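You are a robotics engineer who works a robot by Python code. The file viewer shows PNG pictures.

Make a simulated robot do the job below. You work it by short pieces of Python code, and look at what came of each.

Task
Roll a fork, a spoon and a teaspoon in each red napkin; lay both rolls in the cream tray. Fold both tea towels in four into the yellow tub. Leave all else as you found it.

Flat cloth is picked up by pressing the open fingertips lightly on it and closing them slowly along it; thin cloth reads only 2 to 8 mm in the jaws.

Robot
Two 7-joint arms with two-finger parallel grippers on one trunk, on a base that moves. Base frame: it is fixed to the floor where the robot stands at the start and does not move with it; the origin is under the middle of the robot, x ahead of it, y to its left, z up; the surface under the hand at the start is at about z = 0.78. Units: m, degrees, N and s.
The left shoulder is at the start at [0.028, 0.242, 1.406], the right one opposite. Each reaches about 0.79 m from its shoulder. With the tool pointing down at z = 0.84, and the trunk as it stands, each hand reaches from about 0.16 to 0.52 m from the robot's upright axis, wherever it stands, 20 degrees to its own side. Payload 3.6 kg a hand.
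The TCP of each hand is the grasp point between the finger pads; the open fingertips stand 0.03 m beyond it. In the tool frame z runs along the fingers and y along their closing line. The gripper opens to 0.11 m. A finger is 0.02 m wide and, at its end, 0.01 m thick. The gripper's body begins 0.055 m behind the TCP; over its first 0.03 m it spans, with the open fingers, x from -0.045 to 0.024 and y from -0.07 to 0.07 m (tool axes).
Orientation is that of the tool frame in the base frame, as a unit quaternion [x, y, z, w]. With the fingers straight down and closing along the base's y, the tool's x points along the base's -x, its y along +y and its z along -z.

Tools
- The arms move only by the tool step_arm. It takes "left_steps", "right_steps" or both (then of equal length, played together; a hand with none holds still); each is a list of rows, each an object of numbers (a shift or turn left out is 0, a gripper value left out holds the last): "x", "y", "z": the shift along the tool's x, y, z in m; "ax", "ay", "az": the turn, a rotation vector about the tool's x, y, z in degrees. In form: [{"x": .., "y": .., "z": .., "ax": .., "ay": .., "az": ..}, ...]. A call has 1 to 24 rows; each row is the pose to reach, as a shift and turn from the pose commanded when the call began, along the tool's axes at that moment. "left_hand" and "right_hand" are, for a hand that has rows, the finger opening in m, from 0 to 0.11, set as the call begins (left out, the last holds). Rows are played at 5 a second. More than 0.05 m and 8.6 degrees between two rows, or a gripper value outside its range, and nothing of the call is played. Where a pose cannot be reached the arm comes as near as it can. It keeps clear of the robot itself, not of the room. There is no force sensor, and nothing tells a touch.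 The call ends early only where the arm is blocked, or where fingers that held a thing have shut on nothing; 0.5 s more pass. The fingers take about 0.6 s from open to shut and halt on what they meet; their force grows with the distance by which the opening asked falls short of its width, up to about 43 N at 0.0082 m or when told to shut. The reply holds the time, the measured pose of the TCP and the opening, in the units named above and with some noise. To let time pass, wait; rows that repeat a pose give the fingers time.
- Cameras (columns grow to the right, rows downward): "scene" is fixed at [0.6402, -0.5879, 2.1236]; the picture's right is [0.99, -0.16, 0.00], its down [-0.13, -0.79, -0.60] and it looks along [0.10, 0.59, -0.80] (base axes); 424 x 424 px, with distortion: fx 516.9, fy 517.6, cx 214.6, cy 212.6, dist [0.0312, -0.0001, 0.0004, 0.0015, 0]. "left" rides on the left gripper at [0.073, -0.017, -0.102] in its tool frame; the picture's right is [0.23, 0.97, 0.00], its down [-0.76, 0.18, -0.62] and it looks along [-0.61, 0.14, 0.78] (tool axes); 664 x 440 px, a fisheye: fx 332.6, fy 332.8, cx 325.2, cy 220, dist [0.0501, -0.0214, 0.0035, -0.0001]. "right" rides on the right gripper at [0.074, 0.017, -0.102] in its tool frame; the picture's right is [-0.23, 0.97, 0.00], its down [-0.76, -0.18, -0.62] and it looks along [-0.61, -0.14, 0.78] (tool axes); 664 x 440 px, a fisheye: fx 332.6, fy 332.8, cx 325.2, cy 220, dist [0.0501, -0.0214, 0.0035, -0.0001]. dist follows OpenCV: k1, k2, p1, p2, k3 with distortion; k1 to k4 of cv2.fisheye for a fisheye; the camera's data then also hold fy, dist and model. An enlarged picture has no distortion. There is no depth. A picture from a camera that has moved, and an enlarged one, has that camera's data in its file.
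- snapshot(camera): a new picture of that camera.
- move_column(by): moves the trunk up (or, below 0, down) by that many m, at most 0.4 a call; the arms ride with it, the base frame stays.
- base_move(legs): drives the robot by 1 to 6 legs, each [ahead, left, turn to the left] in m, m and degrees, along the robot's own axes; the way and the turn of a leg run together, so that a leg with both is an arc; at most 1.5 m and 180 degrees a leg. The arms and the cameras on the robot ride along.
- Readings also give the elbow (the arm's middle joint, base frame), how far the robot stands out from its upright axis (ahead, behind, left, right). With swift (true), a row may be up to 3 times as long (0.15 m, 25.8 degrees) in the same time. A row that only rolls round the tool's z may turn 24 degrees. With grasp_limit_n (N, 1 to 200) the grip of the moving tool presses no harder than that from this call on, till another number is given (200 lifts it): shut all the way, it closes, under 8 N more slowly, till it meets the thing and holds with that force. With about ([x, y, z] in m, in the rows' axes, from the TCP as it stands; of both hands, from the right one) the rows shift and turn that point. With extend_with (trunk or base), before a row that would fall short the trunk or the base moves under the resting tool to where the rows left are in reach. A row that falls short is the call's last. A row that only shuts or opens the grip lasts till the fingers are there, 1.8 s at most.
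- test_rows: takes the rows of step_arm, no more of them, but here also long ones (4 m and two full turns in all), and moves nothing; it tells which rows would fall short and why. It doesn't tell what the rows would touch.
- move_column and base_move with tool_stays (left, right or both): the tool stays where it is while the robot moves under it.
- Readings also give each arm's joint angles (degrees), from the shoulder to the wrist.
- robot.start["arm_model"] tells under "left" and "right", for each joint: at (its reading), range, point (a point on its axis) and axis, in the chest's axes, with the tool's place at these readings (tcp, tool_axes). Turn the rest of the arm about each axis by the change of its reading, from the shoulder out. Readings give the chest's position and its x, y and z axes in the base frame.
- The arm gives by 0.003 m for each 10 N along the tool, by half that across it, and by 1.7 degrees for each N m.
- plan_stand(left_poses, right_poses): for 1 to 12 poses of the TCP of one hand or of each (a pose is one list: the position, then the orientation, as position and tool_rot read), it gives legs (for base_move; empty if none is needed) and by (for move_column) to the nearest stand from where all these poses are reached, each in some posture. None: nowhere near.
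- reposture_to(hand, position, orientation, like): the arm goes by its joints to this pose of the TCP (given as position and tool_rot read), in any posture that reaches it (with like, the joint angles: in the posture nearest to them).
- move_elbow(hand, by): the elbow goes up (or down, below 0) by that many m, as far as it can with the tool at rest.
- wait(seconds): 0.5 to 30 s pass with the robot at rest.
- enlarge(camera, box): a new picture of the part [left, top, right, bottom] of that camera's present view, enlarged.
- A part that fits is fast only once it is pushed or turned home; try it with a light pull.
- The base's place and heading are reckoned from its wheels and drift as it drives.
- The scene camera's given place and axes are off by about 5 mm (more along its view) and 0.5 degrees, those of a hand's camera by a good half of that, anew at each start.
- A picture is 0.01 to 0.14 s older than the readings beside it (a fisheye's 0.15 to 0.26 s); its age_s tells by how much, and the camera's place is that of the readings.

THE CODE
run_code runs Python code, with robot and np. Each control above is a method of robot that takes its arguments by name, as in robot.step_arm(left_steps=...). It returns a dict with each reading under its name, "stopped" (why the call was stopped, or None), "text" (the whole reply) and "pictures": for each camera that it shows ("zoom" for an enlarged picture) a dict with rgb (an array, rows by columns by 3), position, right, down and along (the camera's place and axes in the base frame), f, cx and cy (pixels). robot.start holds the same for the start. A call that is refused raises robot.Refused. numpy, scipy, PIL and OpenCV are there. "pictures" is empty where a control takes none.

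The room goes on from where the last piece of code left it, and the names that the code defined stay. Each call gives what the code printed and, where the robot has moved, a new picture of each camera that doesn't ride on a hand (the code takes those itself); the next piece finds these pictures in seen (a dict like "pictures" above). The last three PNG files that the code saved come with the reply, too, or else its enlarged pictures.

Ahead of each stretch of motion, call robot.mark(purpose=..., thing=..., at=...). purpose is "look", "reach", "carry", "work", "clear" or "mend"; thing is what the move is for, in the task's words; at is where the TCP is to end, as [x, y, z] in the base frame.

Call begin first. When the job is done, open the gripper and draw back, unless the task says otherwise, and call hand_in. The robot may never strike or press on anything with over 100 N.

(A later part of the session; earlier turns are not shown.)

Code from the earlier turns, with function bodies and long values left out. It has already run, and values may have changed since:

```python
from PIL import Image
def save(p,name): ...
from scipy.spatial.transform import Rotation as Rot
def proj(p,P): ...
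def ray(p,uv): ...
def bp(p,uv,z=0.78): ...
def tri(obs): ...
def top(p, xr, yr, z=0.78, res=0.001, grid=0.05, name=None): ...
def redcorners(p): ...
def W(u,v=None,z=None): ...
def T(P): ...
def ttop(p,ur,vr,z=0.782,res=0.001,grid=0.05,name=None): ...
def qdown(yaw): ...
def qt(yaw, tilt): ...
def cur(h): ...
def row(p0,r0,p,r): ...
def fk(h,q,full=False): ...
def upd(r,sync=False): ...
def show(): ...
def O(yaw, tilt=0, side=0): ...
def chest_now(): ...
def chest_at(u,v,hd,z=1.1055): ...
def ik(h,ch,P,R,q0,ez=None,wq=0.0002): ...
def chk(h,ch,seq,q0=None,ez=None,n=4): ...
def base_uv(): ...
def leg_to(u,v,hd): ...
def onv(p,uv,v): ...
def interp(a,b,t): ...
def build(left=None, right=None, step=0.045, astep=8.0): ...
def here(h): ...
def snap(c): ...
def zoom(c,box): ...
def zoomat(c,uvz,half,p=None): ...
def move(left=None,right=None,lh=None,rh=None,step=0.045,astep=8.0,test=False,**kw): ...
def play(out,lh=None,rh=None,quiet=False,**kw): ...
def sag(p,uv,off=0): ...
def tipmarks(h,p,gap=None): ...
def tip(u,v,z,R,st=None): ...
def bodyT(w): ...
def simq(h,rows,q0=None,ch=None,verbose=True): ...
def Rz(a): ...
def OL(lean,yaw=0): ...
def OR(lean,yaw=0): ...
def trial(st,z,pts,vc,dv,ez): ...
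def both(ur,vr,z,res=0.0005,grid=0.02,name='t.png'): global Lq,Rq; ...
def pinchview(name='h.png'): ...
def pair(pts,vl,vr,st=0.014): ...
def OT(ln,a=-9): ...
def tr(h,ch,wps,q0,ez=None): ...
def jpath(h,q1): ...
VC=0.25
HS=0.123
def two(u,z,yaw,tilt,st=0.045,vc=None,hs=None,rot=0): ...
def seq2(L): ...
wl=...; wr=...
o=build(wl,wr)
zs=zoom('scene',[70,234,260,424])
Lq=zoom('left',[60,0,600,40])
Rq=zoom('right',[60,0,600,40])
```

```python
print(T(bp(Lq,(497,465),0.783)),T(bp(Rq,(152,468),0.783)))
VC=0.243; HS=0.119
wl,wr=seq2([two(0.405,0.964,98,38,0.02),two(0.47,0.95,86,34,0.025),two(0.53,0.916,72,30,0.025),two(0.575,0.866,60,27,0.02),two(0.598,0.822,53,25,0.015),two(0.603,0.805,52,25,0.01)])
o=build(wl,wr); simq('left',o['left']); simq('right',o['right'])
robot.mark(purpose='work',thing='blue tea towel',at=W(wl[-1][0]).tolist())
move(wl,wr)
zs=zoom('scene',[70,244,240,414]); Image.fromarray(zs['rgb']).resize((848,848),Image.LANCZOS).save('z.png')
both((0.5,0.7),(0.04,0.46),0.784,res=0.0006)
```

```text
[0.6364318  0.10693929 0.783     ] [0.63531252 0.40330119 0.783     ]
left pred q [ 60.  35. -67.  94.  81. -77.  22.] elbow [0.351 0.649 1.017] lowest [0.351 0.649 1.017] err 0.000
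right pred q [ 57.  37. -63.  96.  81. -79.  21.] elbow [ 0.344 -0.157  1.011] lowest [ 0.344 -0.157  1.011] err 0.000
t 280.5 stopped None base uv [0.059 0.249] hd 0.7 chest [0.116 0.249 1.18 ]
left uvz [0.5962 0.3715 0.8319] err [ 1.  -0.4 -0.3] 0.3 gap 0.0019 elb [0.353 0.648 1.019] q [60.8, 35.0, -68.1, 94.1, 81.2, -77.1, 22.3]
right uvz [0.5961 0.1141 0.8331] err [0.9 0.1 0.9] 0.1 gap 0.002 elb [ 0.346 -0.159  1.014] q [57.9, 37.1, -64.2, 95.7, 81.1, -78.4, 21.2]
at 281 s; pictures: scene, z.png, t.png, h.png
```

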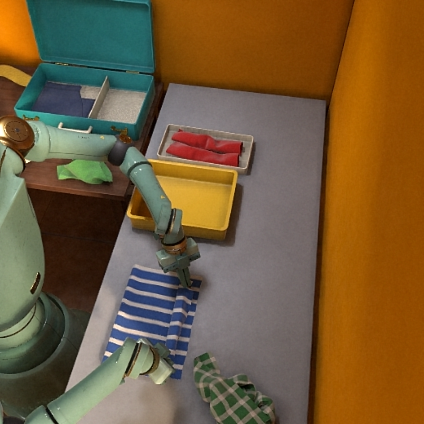

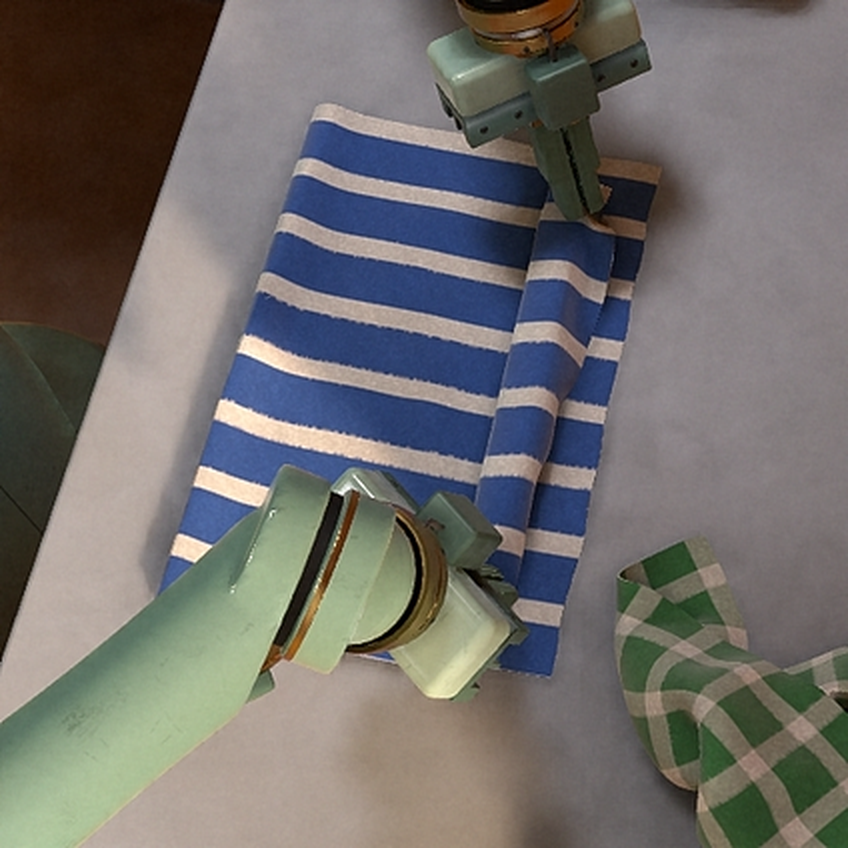

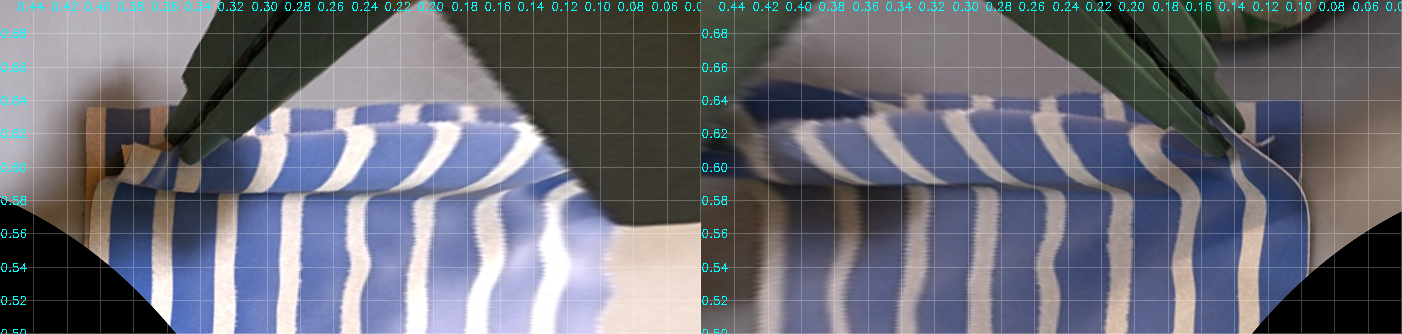

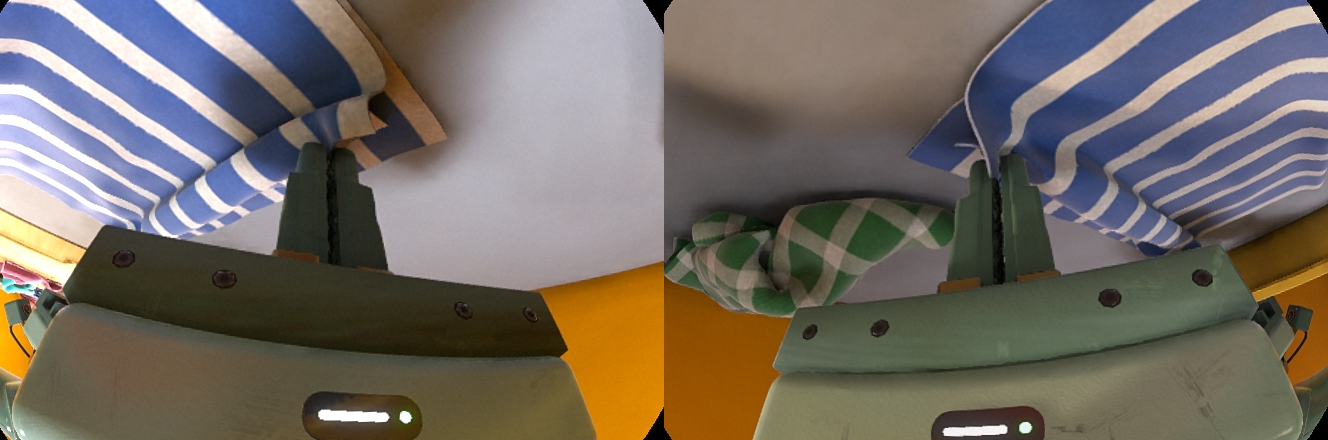

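```python
wl,wr=seq2([two(0.611,0.802,52,25,0.008,vc=0.244),two(0.609,0.793,52,25,0.006,vc=0.244)])
move(wl,wr,quiet=True)
robot.mark(purpose='clear',thing='blue tea towel',at=W(0.62,0.38,0.86).tolist())
move([here('left')],[here('right')],lh=0.02,rh=0.02,quiet=True)
wl,wr=seq2([two(0.619,0.796,52,25,0.007,vc=0.244,hs=0.128),two(0.63,0.815,52,24,0.012,vc=0.244,hs=0.138),two(0.62,0.86,55,20,0.025,vc=0.244,hs=0.15)])
move(wl,wr)
zs=zoom('scene',[70,244,240,414]); Image.fromarray(zs['rgb']).resize((848,848),Image.LANCZOS).save('z.png')
both((0.38,0.7),(0.04,0.46),0.785,res=0.0006)
```

```text
t 285.2 stopped None base uv [0.059 0.249] hd 0.7 chest [0.116 0.249 1.18 ]
left uvz [0.6146 0.4027 0.8874] err [ 0.5  0.3 -0.8] 0.2 gap 0.0199 elb [0.37  0.657 1.057] q [69.5, 36.8, -67.7, 92.1, 95.0, -88.7, 20.4]
right uvz [0.6137 0.0853 0.8885] err [-0.4 -0.3  0.3] 0.2 gap 0.0201 elb [ 0.365 -0.166  1.051] q [67.0, 38.7, -64.2, 93.7, 94.8, -90.2, 20.1]
at 285 s; pictures: scene, z.png, t.png, h.png
```

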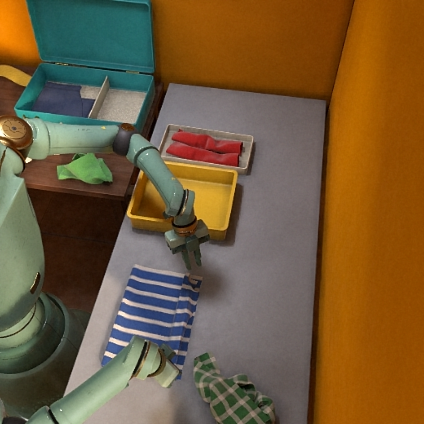

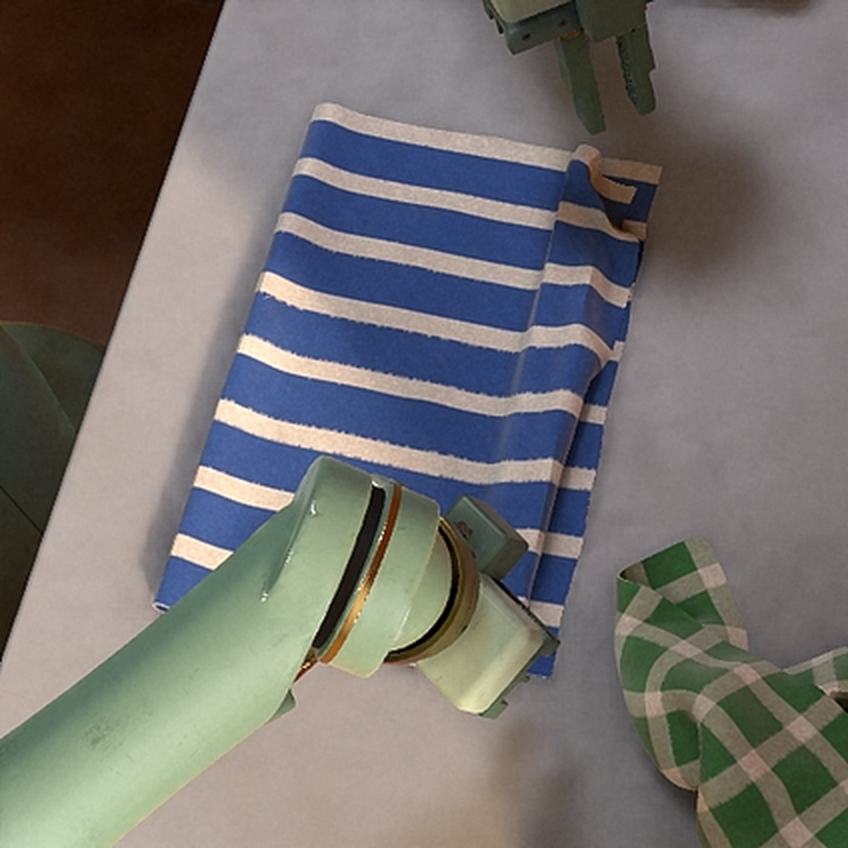

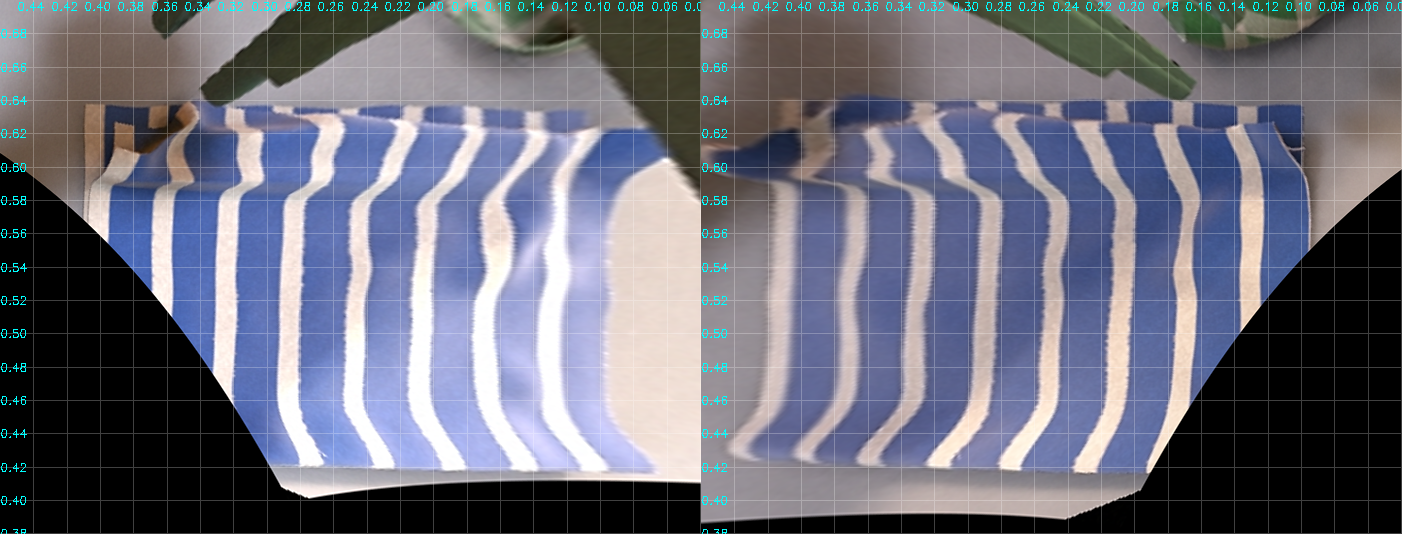

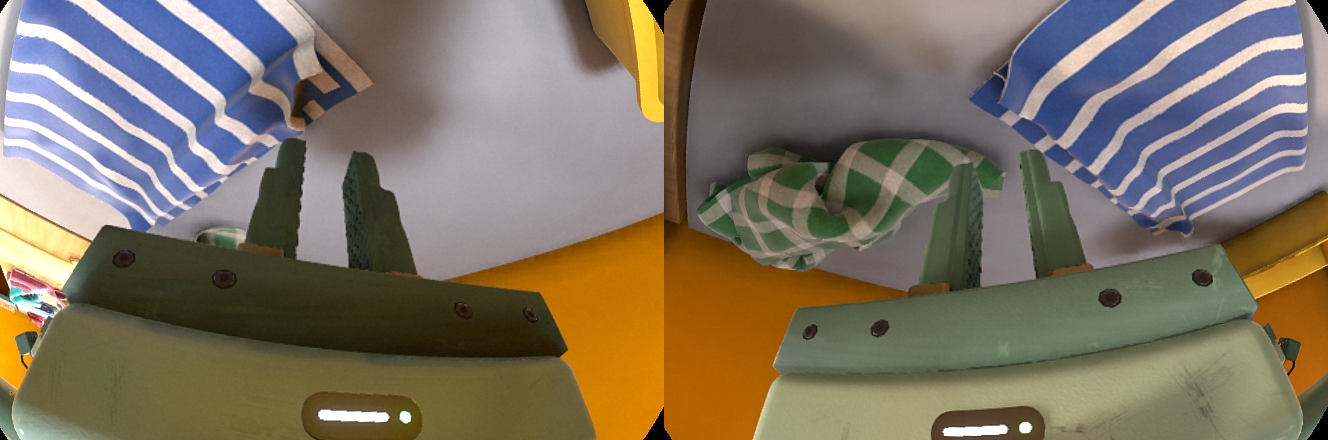

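```python
a=zoom('left',[230,0,400,170]); b=zoom('right',[270,10,440,180]); Image.fromarray(np.hstack([a['rgb'],b['rgb']])).save('h.png')
zs=zoom('scene',[150,265,220,335]); zs2=zoom('scene',[140,320,210,390]); Image.fromarray(np.hstack([zs['rgb'],zs2['rgb']])).resize((1696,848),Image.LANCZOS).save('z.png')
```

```text
at 285 s; pictures: h.png, z.png
```

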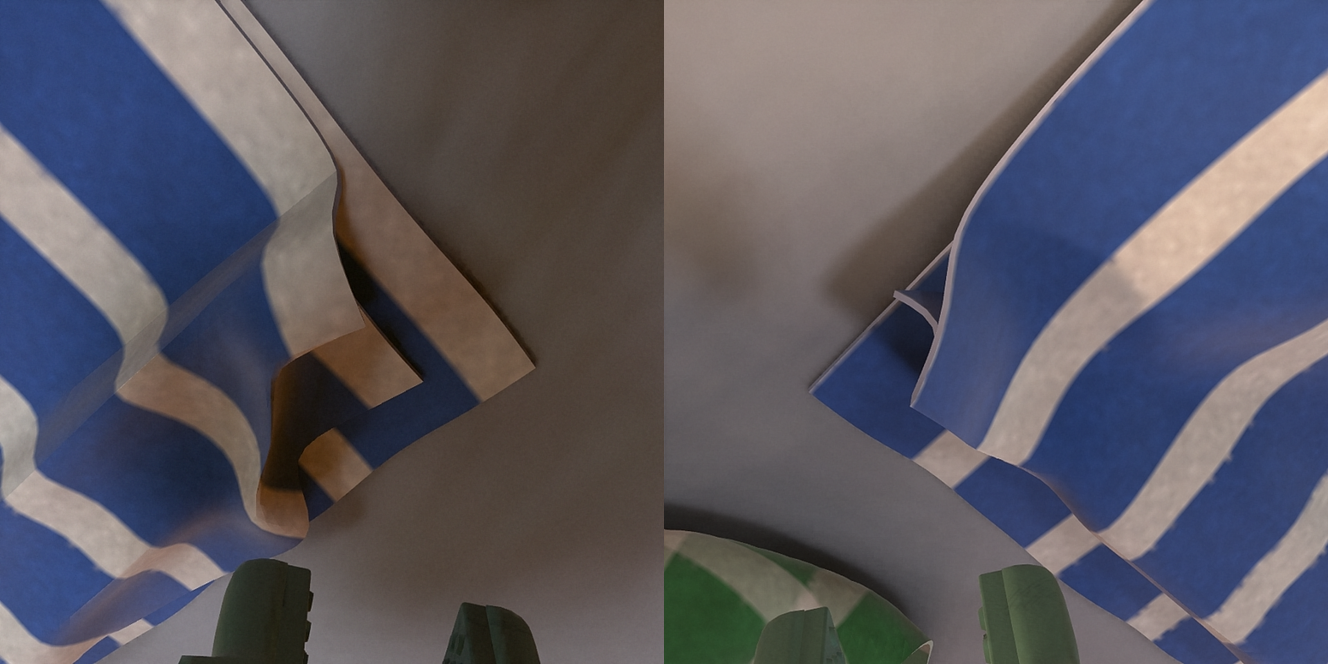

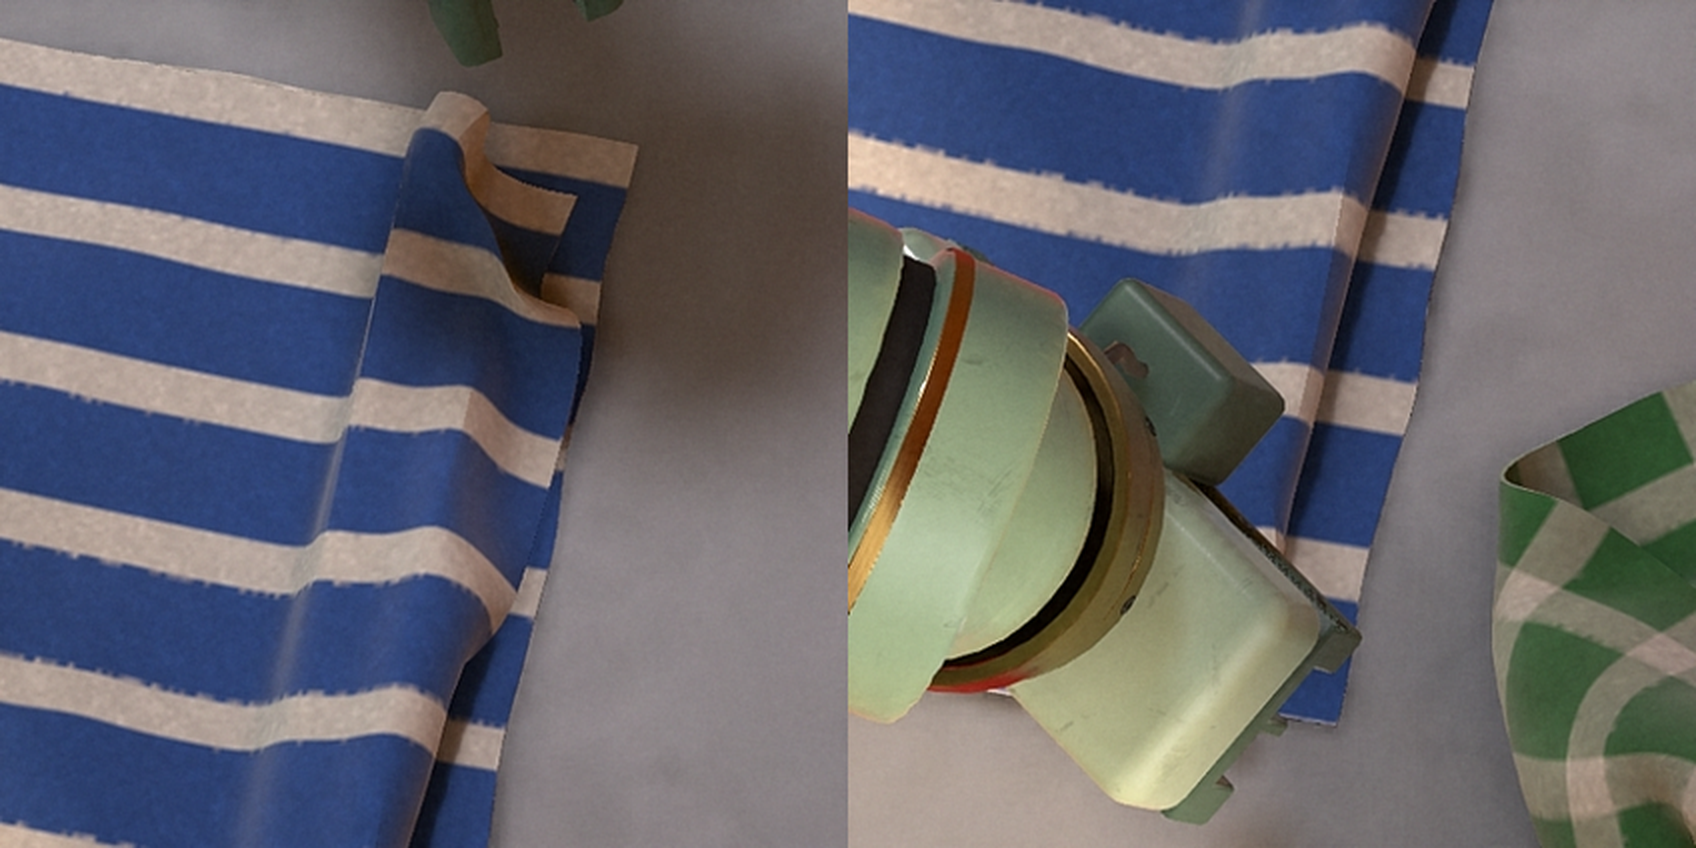

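```python
def mid(uc,vc,z,hs,tilt=12,lean=0,rot=0,st=0.045):
    # left hand near, right hand far; lean>0: fingers point toward +v (hand is on the -v side)
    d=np.array([np.cos(np.radians(rot)),np.sin(np.radians(rot))])*hs
    Rl=Rz(rot)*Rot.from_rotvec(W(1,0,0)*np.radians(lean))
    return tip(uc-d[0],vc-d[1],z,Rl*O(0,tilt),st),tip(uc+d[0],vc+d[1],z,Rl*O(180,tilt),st)
print(T(mid(0.5,0.25,0.8,0.06,12,20)[0][1].apply([0,0,1])))
ml,mr=mid(0.507,0.252,0.83,0.062)
wl=[tip(0.52,0.35,0.86,O(-28,16)),ml]; wr=[tip(0.63,0.15,0.86,O(118,14)),mr]
o=build(wl,wr); ql,_=simq('left',o['left']); qr,_=simq('right',o['right']); move(wl,wr,test=True)
for st in[(0.13,0.38,35),(0.14,0.39,45)]:
    ch=chest_at(*st,1.18); print(st)
    a,b=seq2([mid(0.52,0.55,1.0,0.062),mid(0.52,0.73,0.96,0.062),mid(0.52,0.65,0.87,0.062,lean=10),mid(0.52,0.575,0.805,0.062,lean=20)])
    tr('left',ch,a,[95,30,-95,110,118,-100,90],1.18); tr('right',ch,b,[95,10,-95,80,140,-100,-60],1.18)
```

```text
[ 0.20791169  0.33454618 -0.91915808]
left pred q [  73.   14.  -90.  113.   91. -117.  136.] elbow [0.411 0.541 1.041] lowest [0.411 0.541 1.041] err 0.000
right pred q [  73.   -0.  -69.   58.  110. -124.  -83.] elbow [0.421 0.037 1.049] lowest [0.421 0.037 1.049] err 0.000
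16 rows; every row is in reach
(0.13, 0.38, 35)
l [0.45 0.55 1.03] err 0.000 0 d 0.364 [ 101.    8.  -83.  117.  119. -113.  110.] [0.31 0.82 1.18]
l [0.45 0.73 0.99] err 0.000 0 d 0.369 [  87.   35.  -75.  116.  112. -113.   80.] [0.19 0.91 1.12]
l [0.45 0.64 0.9 ] err 0.000 0 d 0.367 [  81.   19.  -90.  116.   95. -117.   99.] [0.25 0.85 1.08]
l [0.45 0.56 0.83] err 0.000 0 d 0.411 [  77.    1. -103.  105.   90. -124.  114.] [0.31 0.77 1.05]
r [0.59 0.55 1.03] err 0.000 0 d 0.436 [ 101.   34.  -84.   99.  142. -115.  -41.] [0.65 0.26 1.18]
r [0.59 0.73 0.99] err 0.000 0 d 0.580 [  97.   -4.  -83.   43.  134. -116.  -59.] [0.56 0.45 1.17]
r [0.59 0.64 0.9 ] err 0.000 0 d 0.492 [ 83.  21. -82.  82. 114. -94. -59.] [0.62 0.32 1.09]
r [0.59 0.56 0.83] err 0.000 0 d 0.434 [ 68.  39. -78.  99.  98. -77. -70.] [0.62 0.21 1.04]
(0.14, 0.39, 45)
l [0.45 0.55 1.03] err 0.000 0 d 0.393 [ 101.   -3.  -83.  110.  118. -112.  104.] [0.28 0.8  1.18]
l [0.45 0.73 0.99] err 0.000 0 d 0.401 [  88.   21.  -77.  108.  111. -113.   76.] [0.18 0.89 1.12]
l [0.45 0.64 0.9 ] err 0.000 0 d 0.397 [  82.    7.  -91.  109.   94. -115.   93.] [0.23 0.84 1.08]
l [0.45 0.56 0.83] err 0.000 0 d 0.437 [  77.  -10. -105.   98.   88. -121.  106.] [0.28 0.75 1.05]
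r [0.59 0.55 1.03] err 0.000 0 d 0.378 [ 101.   52.  -84.  113.  142. -113.  -36.] [0.68 0.27 1.18]
r [0.59 0.73 0.99] err 0.000 0 d 0.522 [  97.   19.  -84.   71.  134. -112.  -46.] [0.64 0.44 1.16]
r [0.59 0.64 0.9 ] err 0.000 0 d 0.435 [ 80.  39. -80.  99. 111. -92. -52.] [0.67 0.33 1.09]
r [0.59 0.56 0.83] err 0.000 0 d 0.383 [ 63.  56. -77. 112.  93. -70. -65.] [0.66 0.22 1.06]
at 285 s; pictures: scene
```

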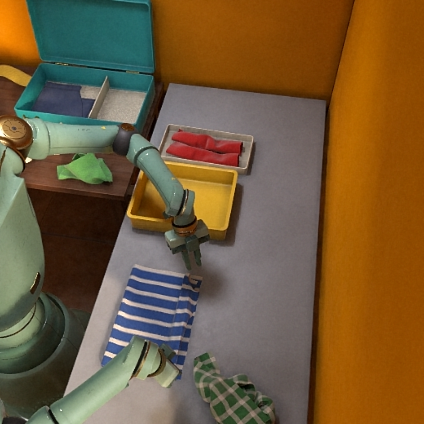

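```python
robot.mark(purpose='reach',thing='blue tea towel',at=W(0.44,0.252,0.81).tolist())
move(wl,wr,lh=0.042,rh=0.042)
both((0.38,0.68),(0.07,0.43),0.786,res=0.0005)
```

```text
t 288.8 stopped None base uv [0.059 0.249] hd 0.7 chest [0.116 0.249 1.18 ]
left uvz [0.4382 0.2524 0.859 ] err [-0.5  0.4 -0.3] 0.1 gap 0.0418 elb [0.411 0.541 1.044] q [73.4, 14.3, -91.2, 113.1, 91.0, -115.9, 136.0]
right uvz [0.5756 0.252  0.8596] err [0.3 0.  0.3] 0.2 gap 0.042 elb [0.422 0.037 1.051] q [73.0, -0.1, -69.3, 57.8, 110.2, -123.5, -83.2]
at 289 s; pictures: scene, t.png, h.png
```

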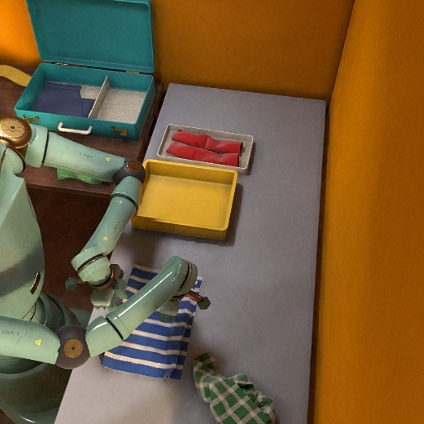

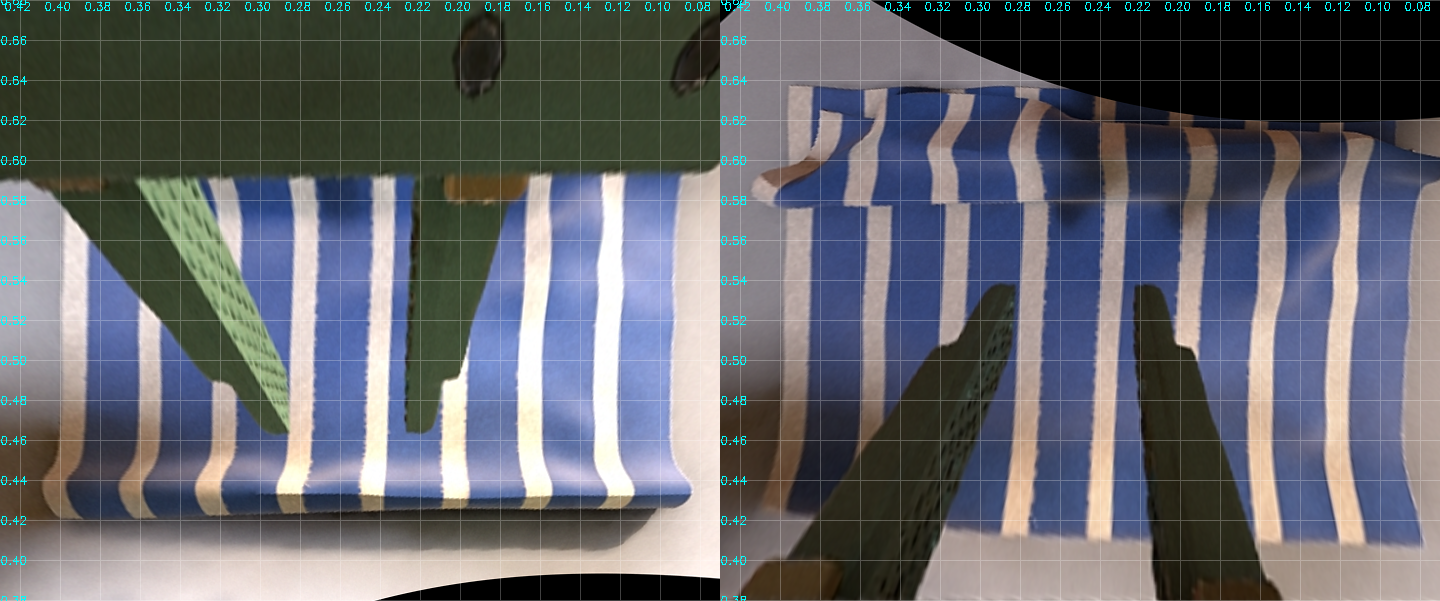

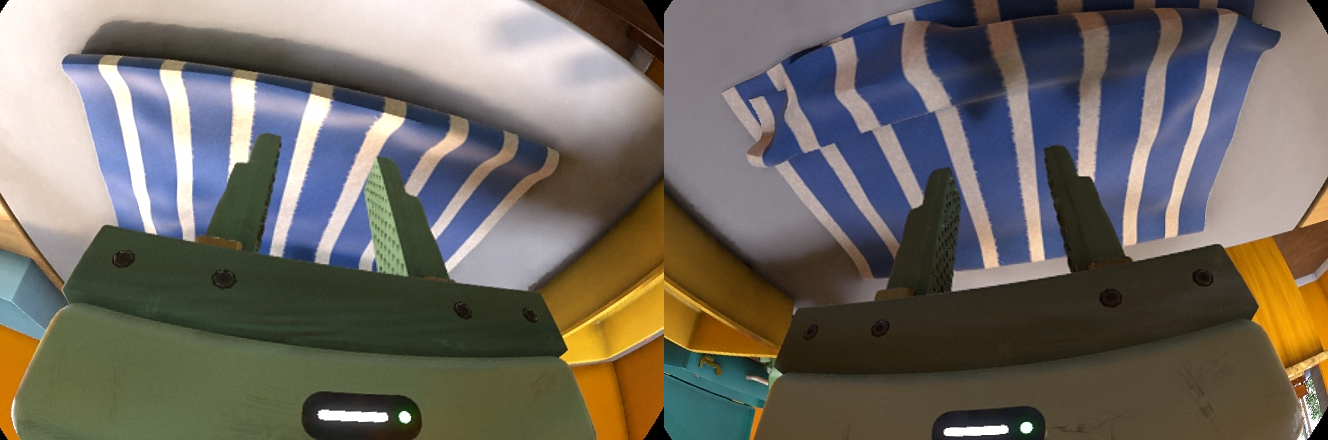

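```python
Rn,Rf=O(0,12),O(180,12)
move([tip(0.452,0.2465,0.80,Rn,0.018),tip(0.452,0.2465,0.7825,Rn,0.008)],[tip(0.568,0.245,0.80,Rf,0.018),tip(0.568,0.245,0.783,Rf,0.008)])
robot.mark(purpose='work',thing='blue tea towel',at=W(here('left')[0]).tolist())
move([here('left')],[here('right')],lh=0.0,rh=0.0,grasp_limit_n=7.5)
both((0.38,0.68),(0.07,0.43),0.786,res=0.0005); pinchview('p.png')
```

```text
t 290.1 stopped None base uv [0.059 0.249] hd 0.7 chest [0.115 0.249 1.181]
left uvz [0.4457 0.2463 0.8134] err [-0.1 -0.2  1.6] 0.2 gap 0.0417 elb [0.396 0.535 1.013] q [66.7, 13.2, -91.4, 106.2, 81.5, -111.1, 128.8]
right uvz [0.5753 0.2452 0.8154] err [1.  0.2 3.1] 0.2 gap 0.0418 elb [0.411 0.041 1.031] q [68.8, -0.9, -69.0, 53.2, 102.2, -116.8, -90.8]
t 293.3 stopped None base uv [0.059 0.249] hd 0.7 chest [0.115 0.249 1.181]
left uvz [0.4464 0.2468 0.8135] err [0.6 0.3 1.7] 0.2 gap 0.0019 elb [0.396 0.536 1.012] q [66.7, 13.3, -91.2, 106.1, 81.5, -110.7, 128.4]
right uvz [0.5749 0.2456 0.8153] err [0.7 0.6 3. ] 0.4 gap 0.0024 elb [0.411 0.043 1.032] q [68.9, -1.2, -69.0, 52.7, 102.4, -117.1, -91.1]
at 293 s; pictures: scene, t.png, h.png, p.png
```

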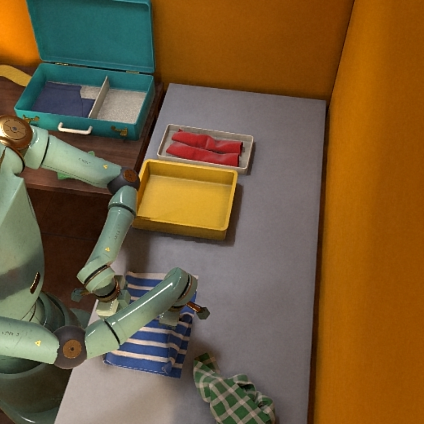

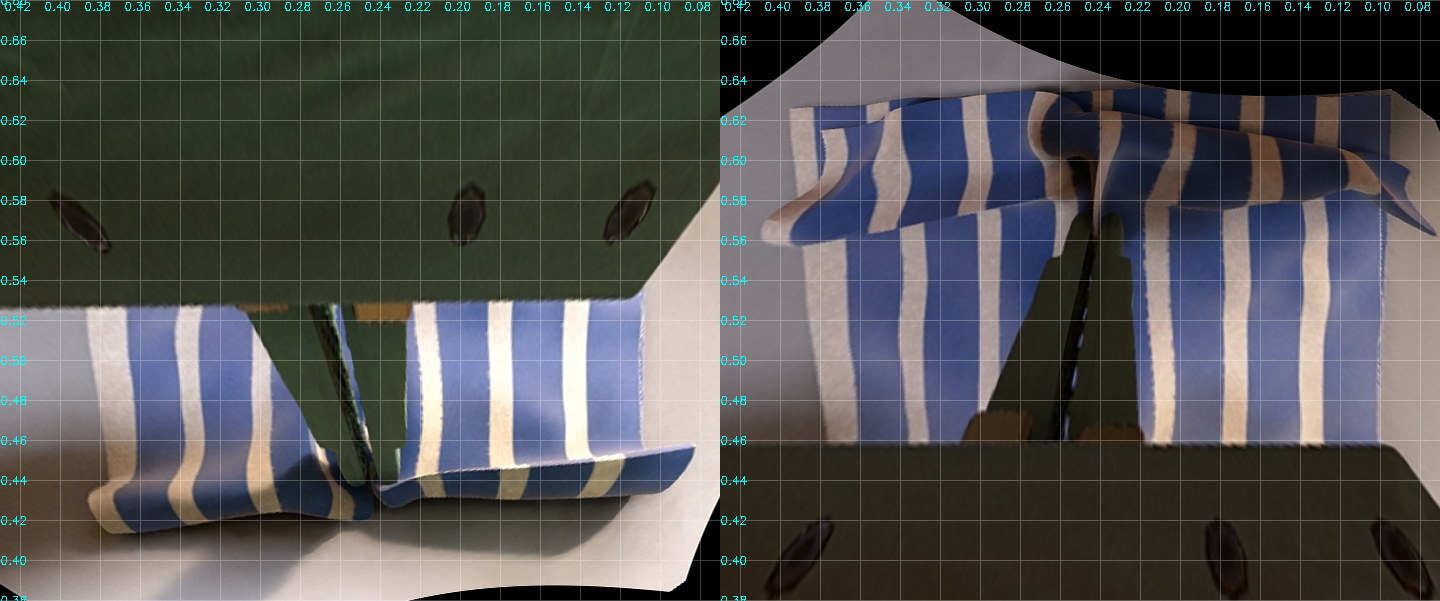

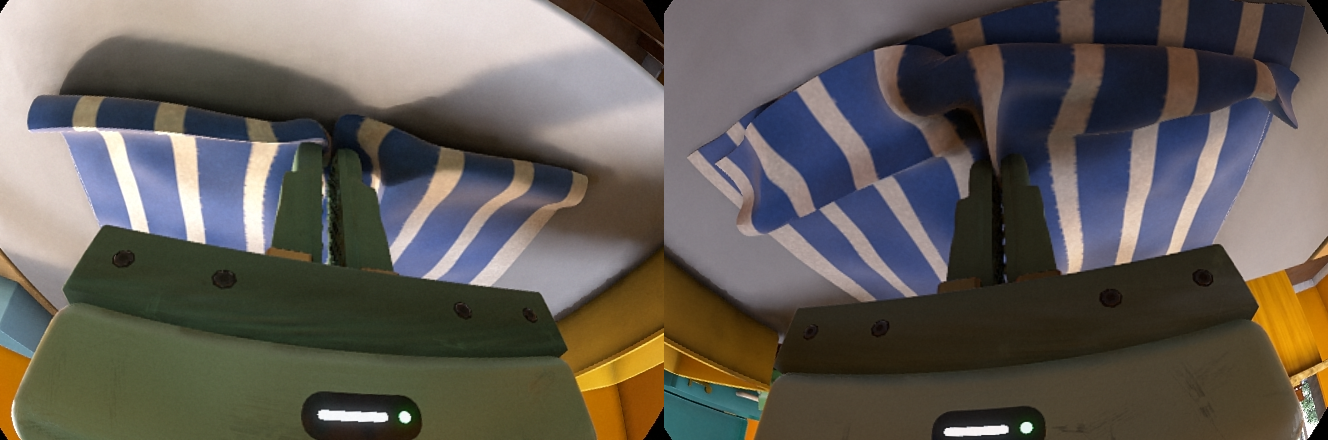

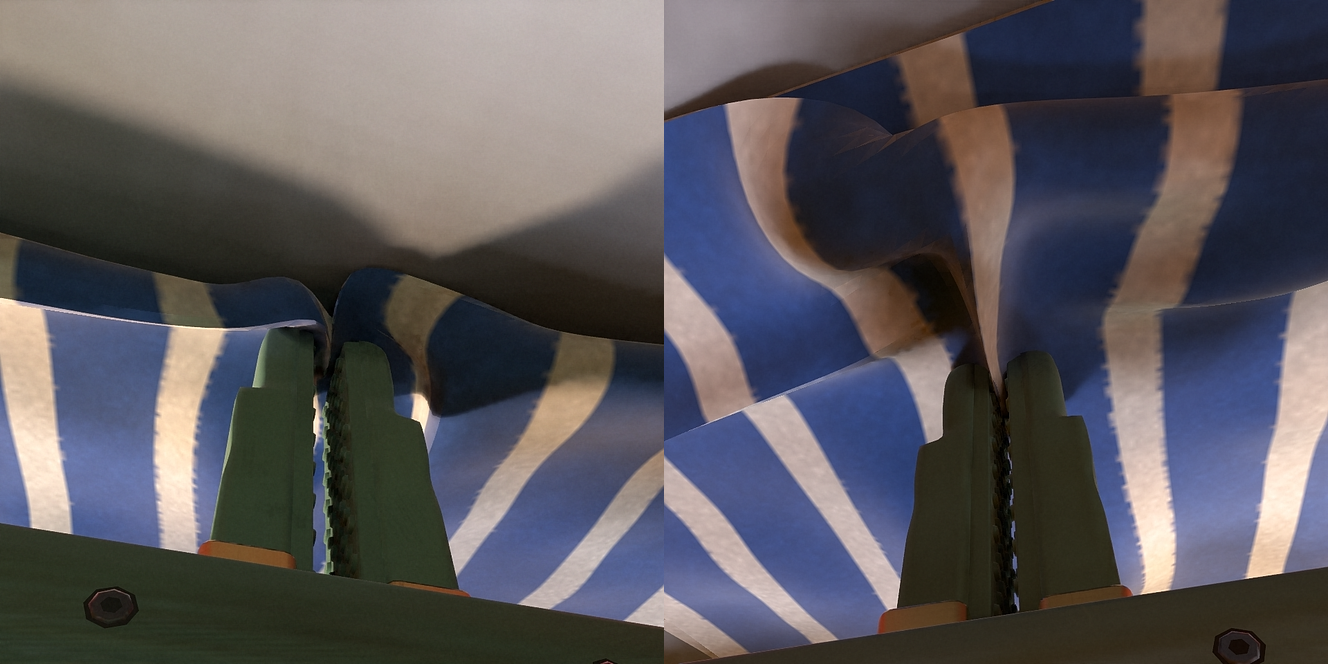

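```python
move([tip(0.452,0.2465,0.80,Rn,0.008),tip(0.452,0.2465,0.845,Rn,0.015)],[tip(0.568,0.245,0.80,Rf,0.008),tip(0.568,0.245,0.845,Rf,0.015)],lh=0.0,rh=0.0,grasp_limit_n=30)
a=zoom('left',[60,0,600,200]);b=zoom('right',[60,0,600,200]); Image.fromarray(np.hstack([a['rgb'],b['rgb']])).save('h.png')
zs=zoom('scene',[80,260,230,410]); Image.fromarray(zs['rgb']).resize((848,848),Image.LANCZOS).save('z.png')
```

```text
t 295.0 stopped None base uv [0.059 0.249] hd 0.7 chest [0.116 0.249 1.18 ]
left uvz [0.4459 0.2467 0.8743] err [ 0.1  0.2 -0. ] 0.2 gap 0.002 elb [0.417 0.535 1.053] q [75.2, 13.2, -89.8, 111.9, 94.1, -117.3, 136.1]
right uvz [0.5746 0.2449 0.8748] err [ 0.4 -0.1  0.5] 0.3 gap 0.002 elb [0.424 0.026 1.056] q [74.0, 1.9, -69.1, 61.2, 113.3, -126.0, -80.0]
at 295 s; pictures: scene, h.png, z.png
```

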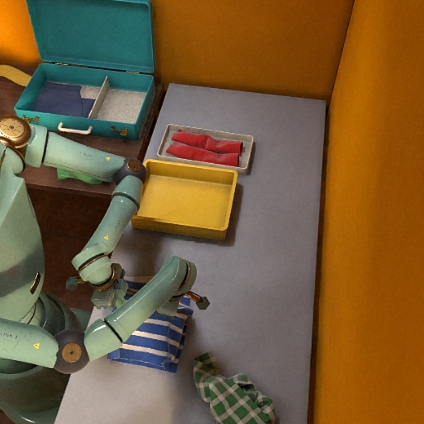

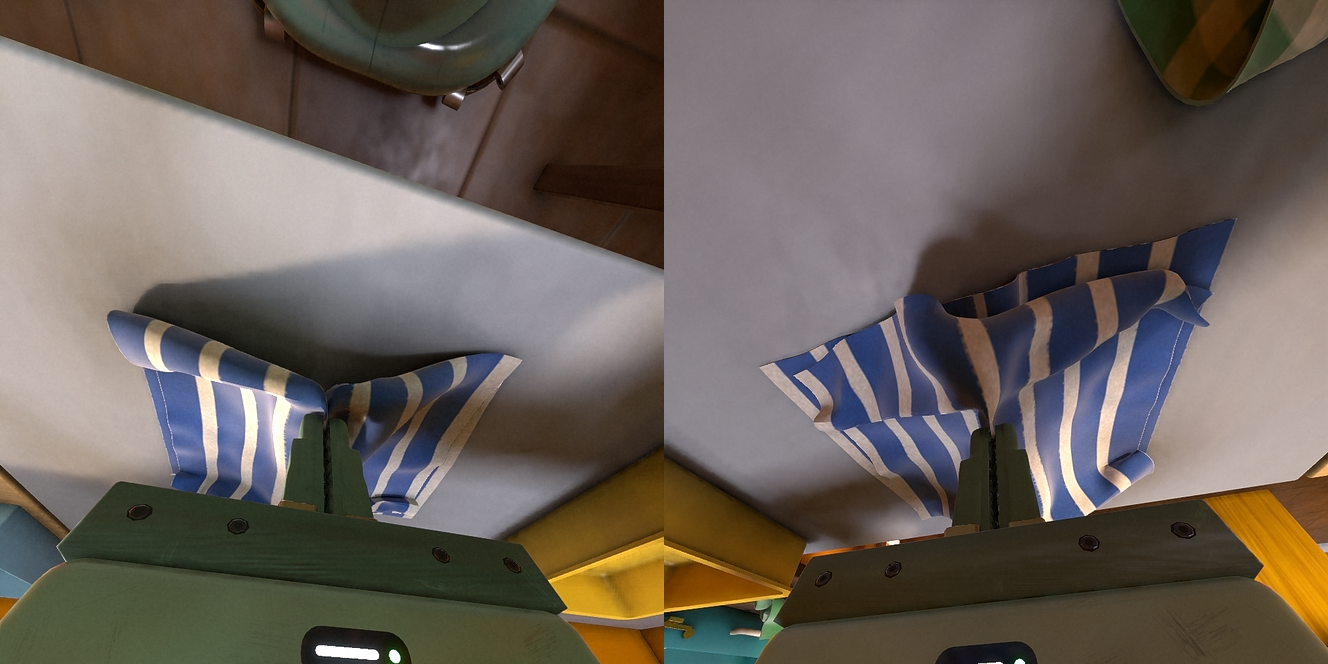

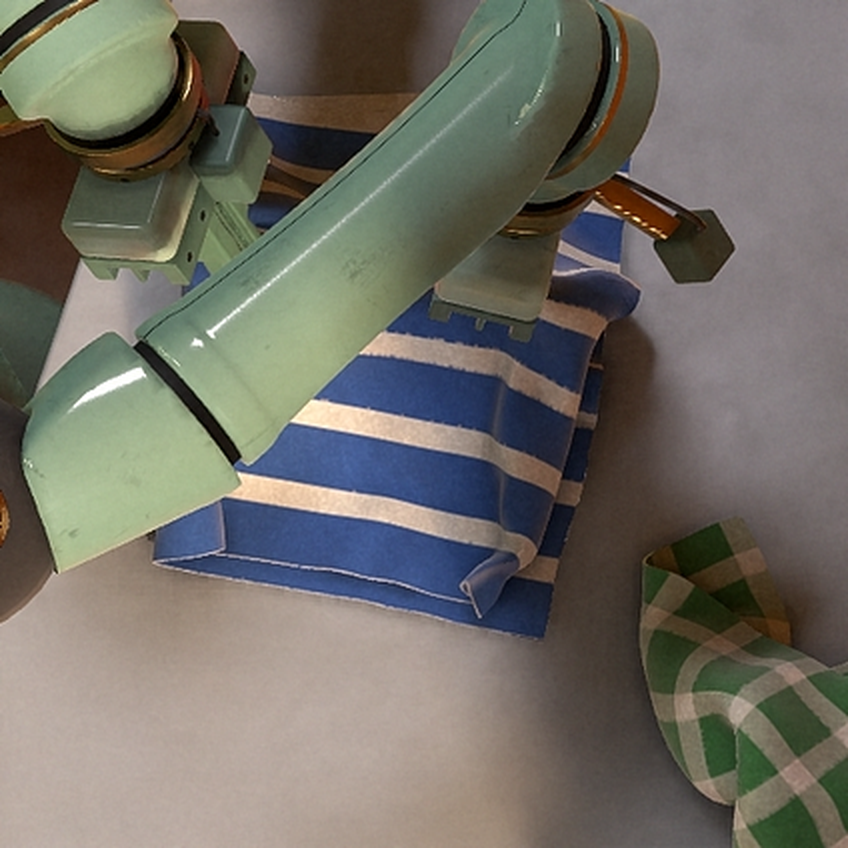

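```python
for s_,r_ in [((543,640),(571,218)),((553,575),(501,239)),((578,497),(424,255)),((595,420),(359,272)),((603,370),(315,295)),((640,290),(243,295))]:
    X,e=tri([(zs,np.array(s_)/2),(b,r_)]); print(T(X).round(3),np.round(e,4))
b2=zoom('right',[190,0,470,200]); save(b2,'r.png'); a2=zoom('left',[190,0,470,200]); save(a2,'l.png')
```

```text
[0.617 0.103 0.782] [0.0003 0.0003]
[0.616 0.135 0.78 ] [0.001 0.001]
[0.619 0.174 0.781] [0.0005 0.0005]
[0.621 0.21  0.79 ] [0.0014 0.0014]
[0.62  0.234 0.795] [0.0002 0.0002]
[0.634 0.264 0.825] [0.0017 0.0017]
at 295 s; pictures: r.png, l.png
```

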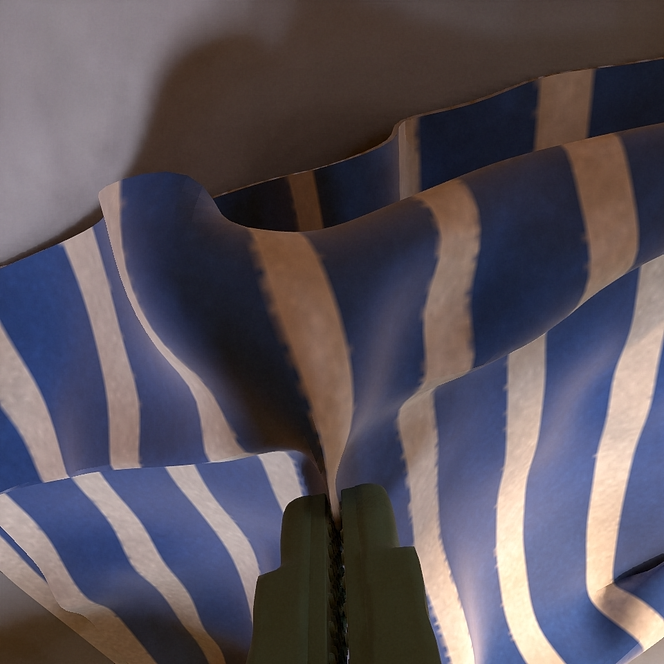

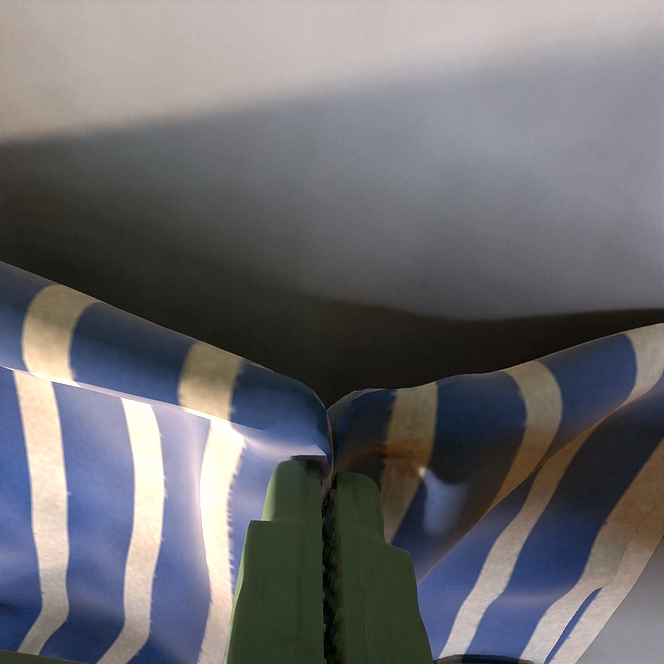

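```python
move([tip(0.452,0.2465,0.885,Rn,0.015)],[tip(0.568,0.245,0.885,Rf,0.015)])
a=zoom('left',[60,0,600,200]);b=zoom('right',[160,0,500,200]); Image.fromarray(np.hstack([a['rgb'],b['rgb']])).save('h.png')
zs=zoom('scene',[80,260,230,410]); Image.fromarray(zs['rgb']).resize((848,848),Image.LANCZOS).save('z.png')
```

```text
t 296.1 stopped None base uv [0.059 0.249] hd 0.7 chest [0.116 0.249 1.181]
left uvz [0.4466 0.2471 0.914 ] err [ 0.8  0.6 -0.3] 0.2 gap 0.002 elb [0.427 0.535 1.082] q [80.5, 13.1, -87.9, 114.4, 102.1, -120.3, 139.6]
right uvz [0.5743 0.2454 0.9146] err [0.  0.4 0.3] 0.3 gap 0.002 elb [0.433 0.02  1.079] q [78.4, 3.0, -69.9, 64.2, 121.0, -130.2, -74.4]
at 297 s; pictures: scene, h.png, z.png
```

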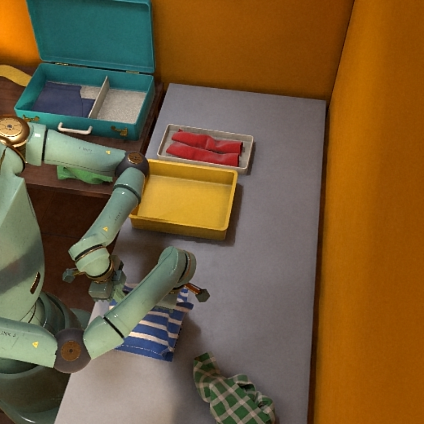

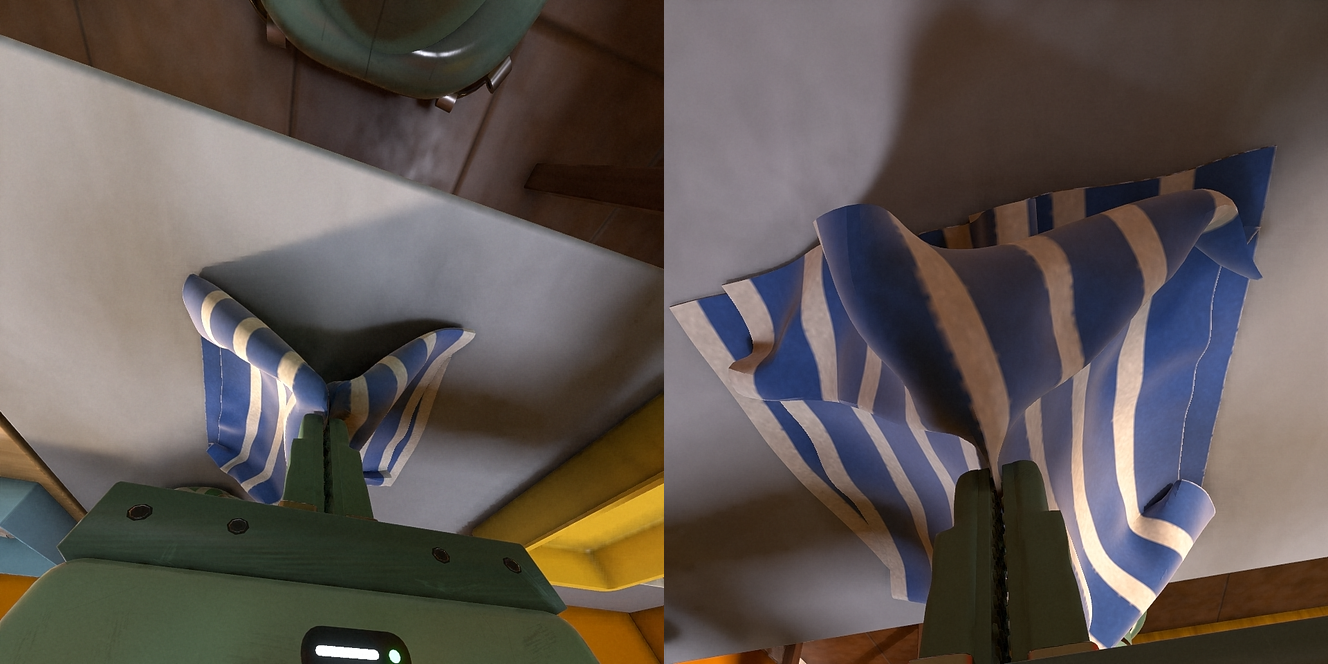

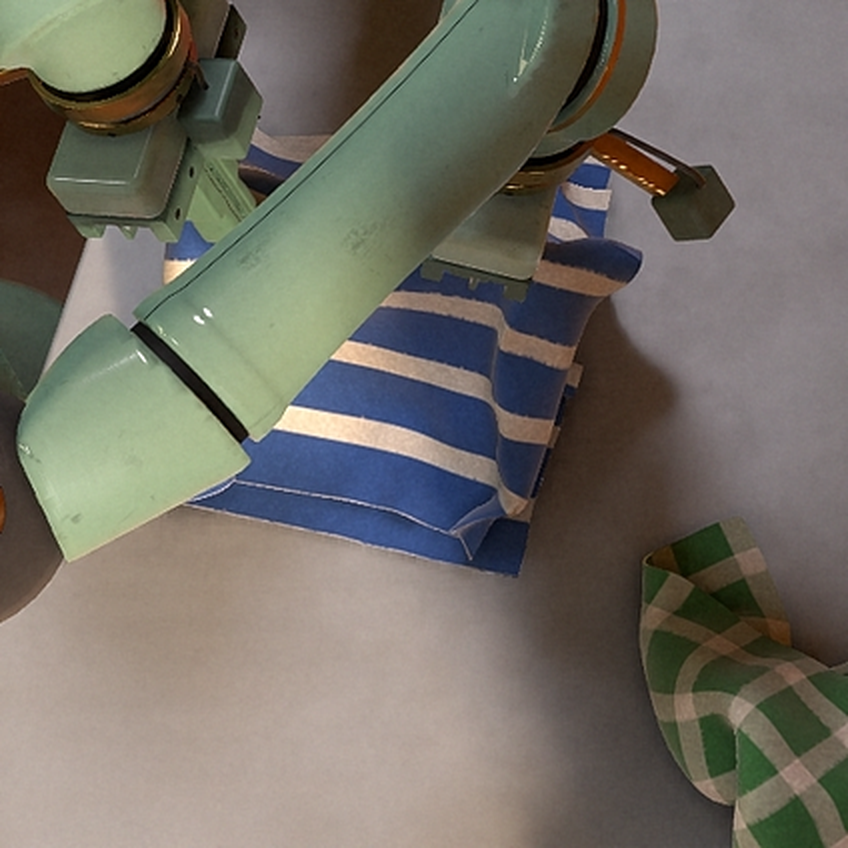

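```python
for s_,r_ in [((517,576),(613,146)),((528,512),(512,173)),((559,438),(404,191)),((582,376),(352,202)),((641,258),(176,207))]:
    X,e=tri([(zs,np.array(s_)/2),(b,r_)]); print(T(X).round(3),np.round(e,4))
b2=zoom('right',[260,20,400,160]); save(b2,'r.png'); zs2=zoom('scene',[150,290,220,360]); save(zs2,'z.png')
```

```text
[0.599 0.13  0.784] [0.0002 0.0002]
[0.597 0.163 0.78 ] [0.001 0.001]
[0.603 0.201 0.783] [0.0003 0.0003]
[0.613 0.221 0.814] [0.0003 0.0003]
[0.636 0.261 0.867] [0.0008 0.0008]
at 297 s; pictures: r.png, z.png
```

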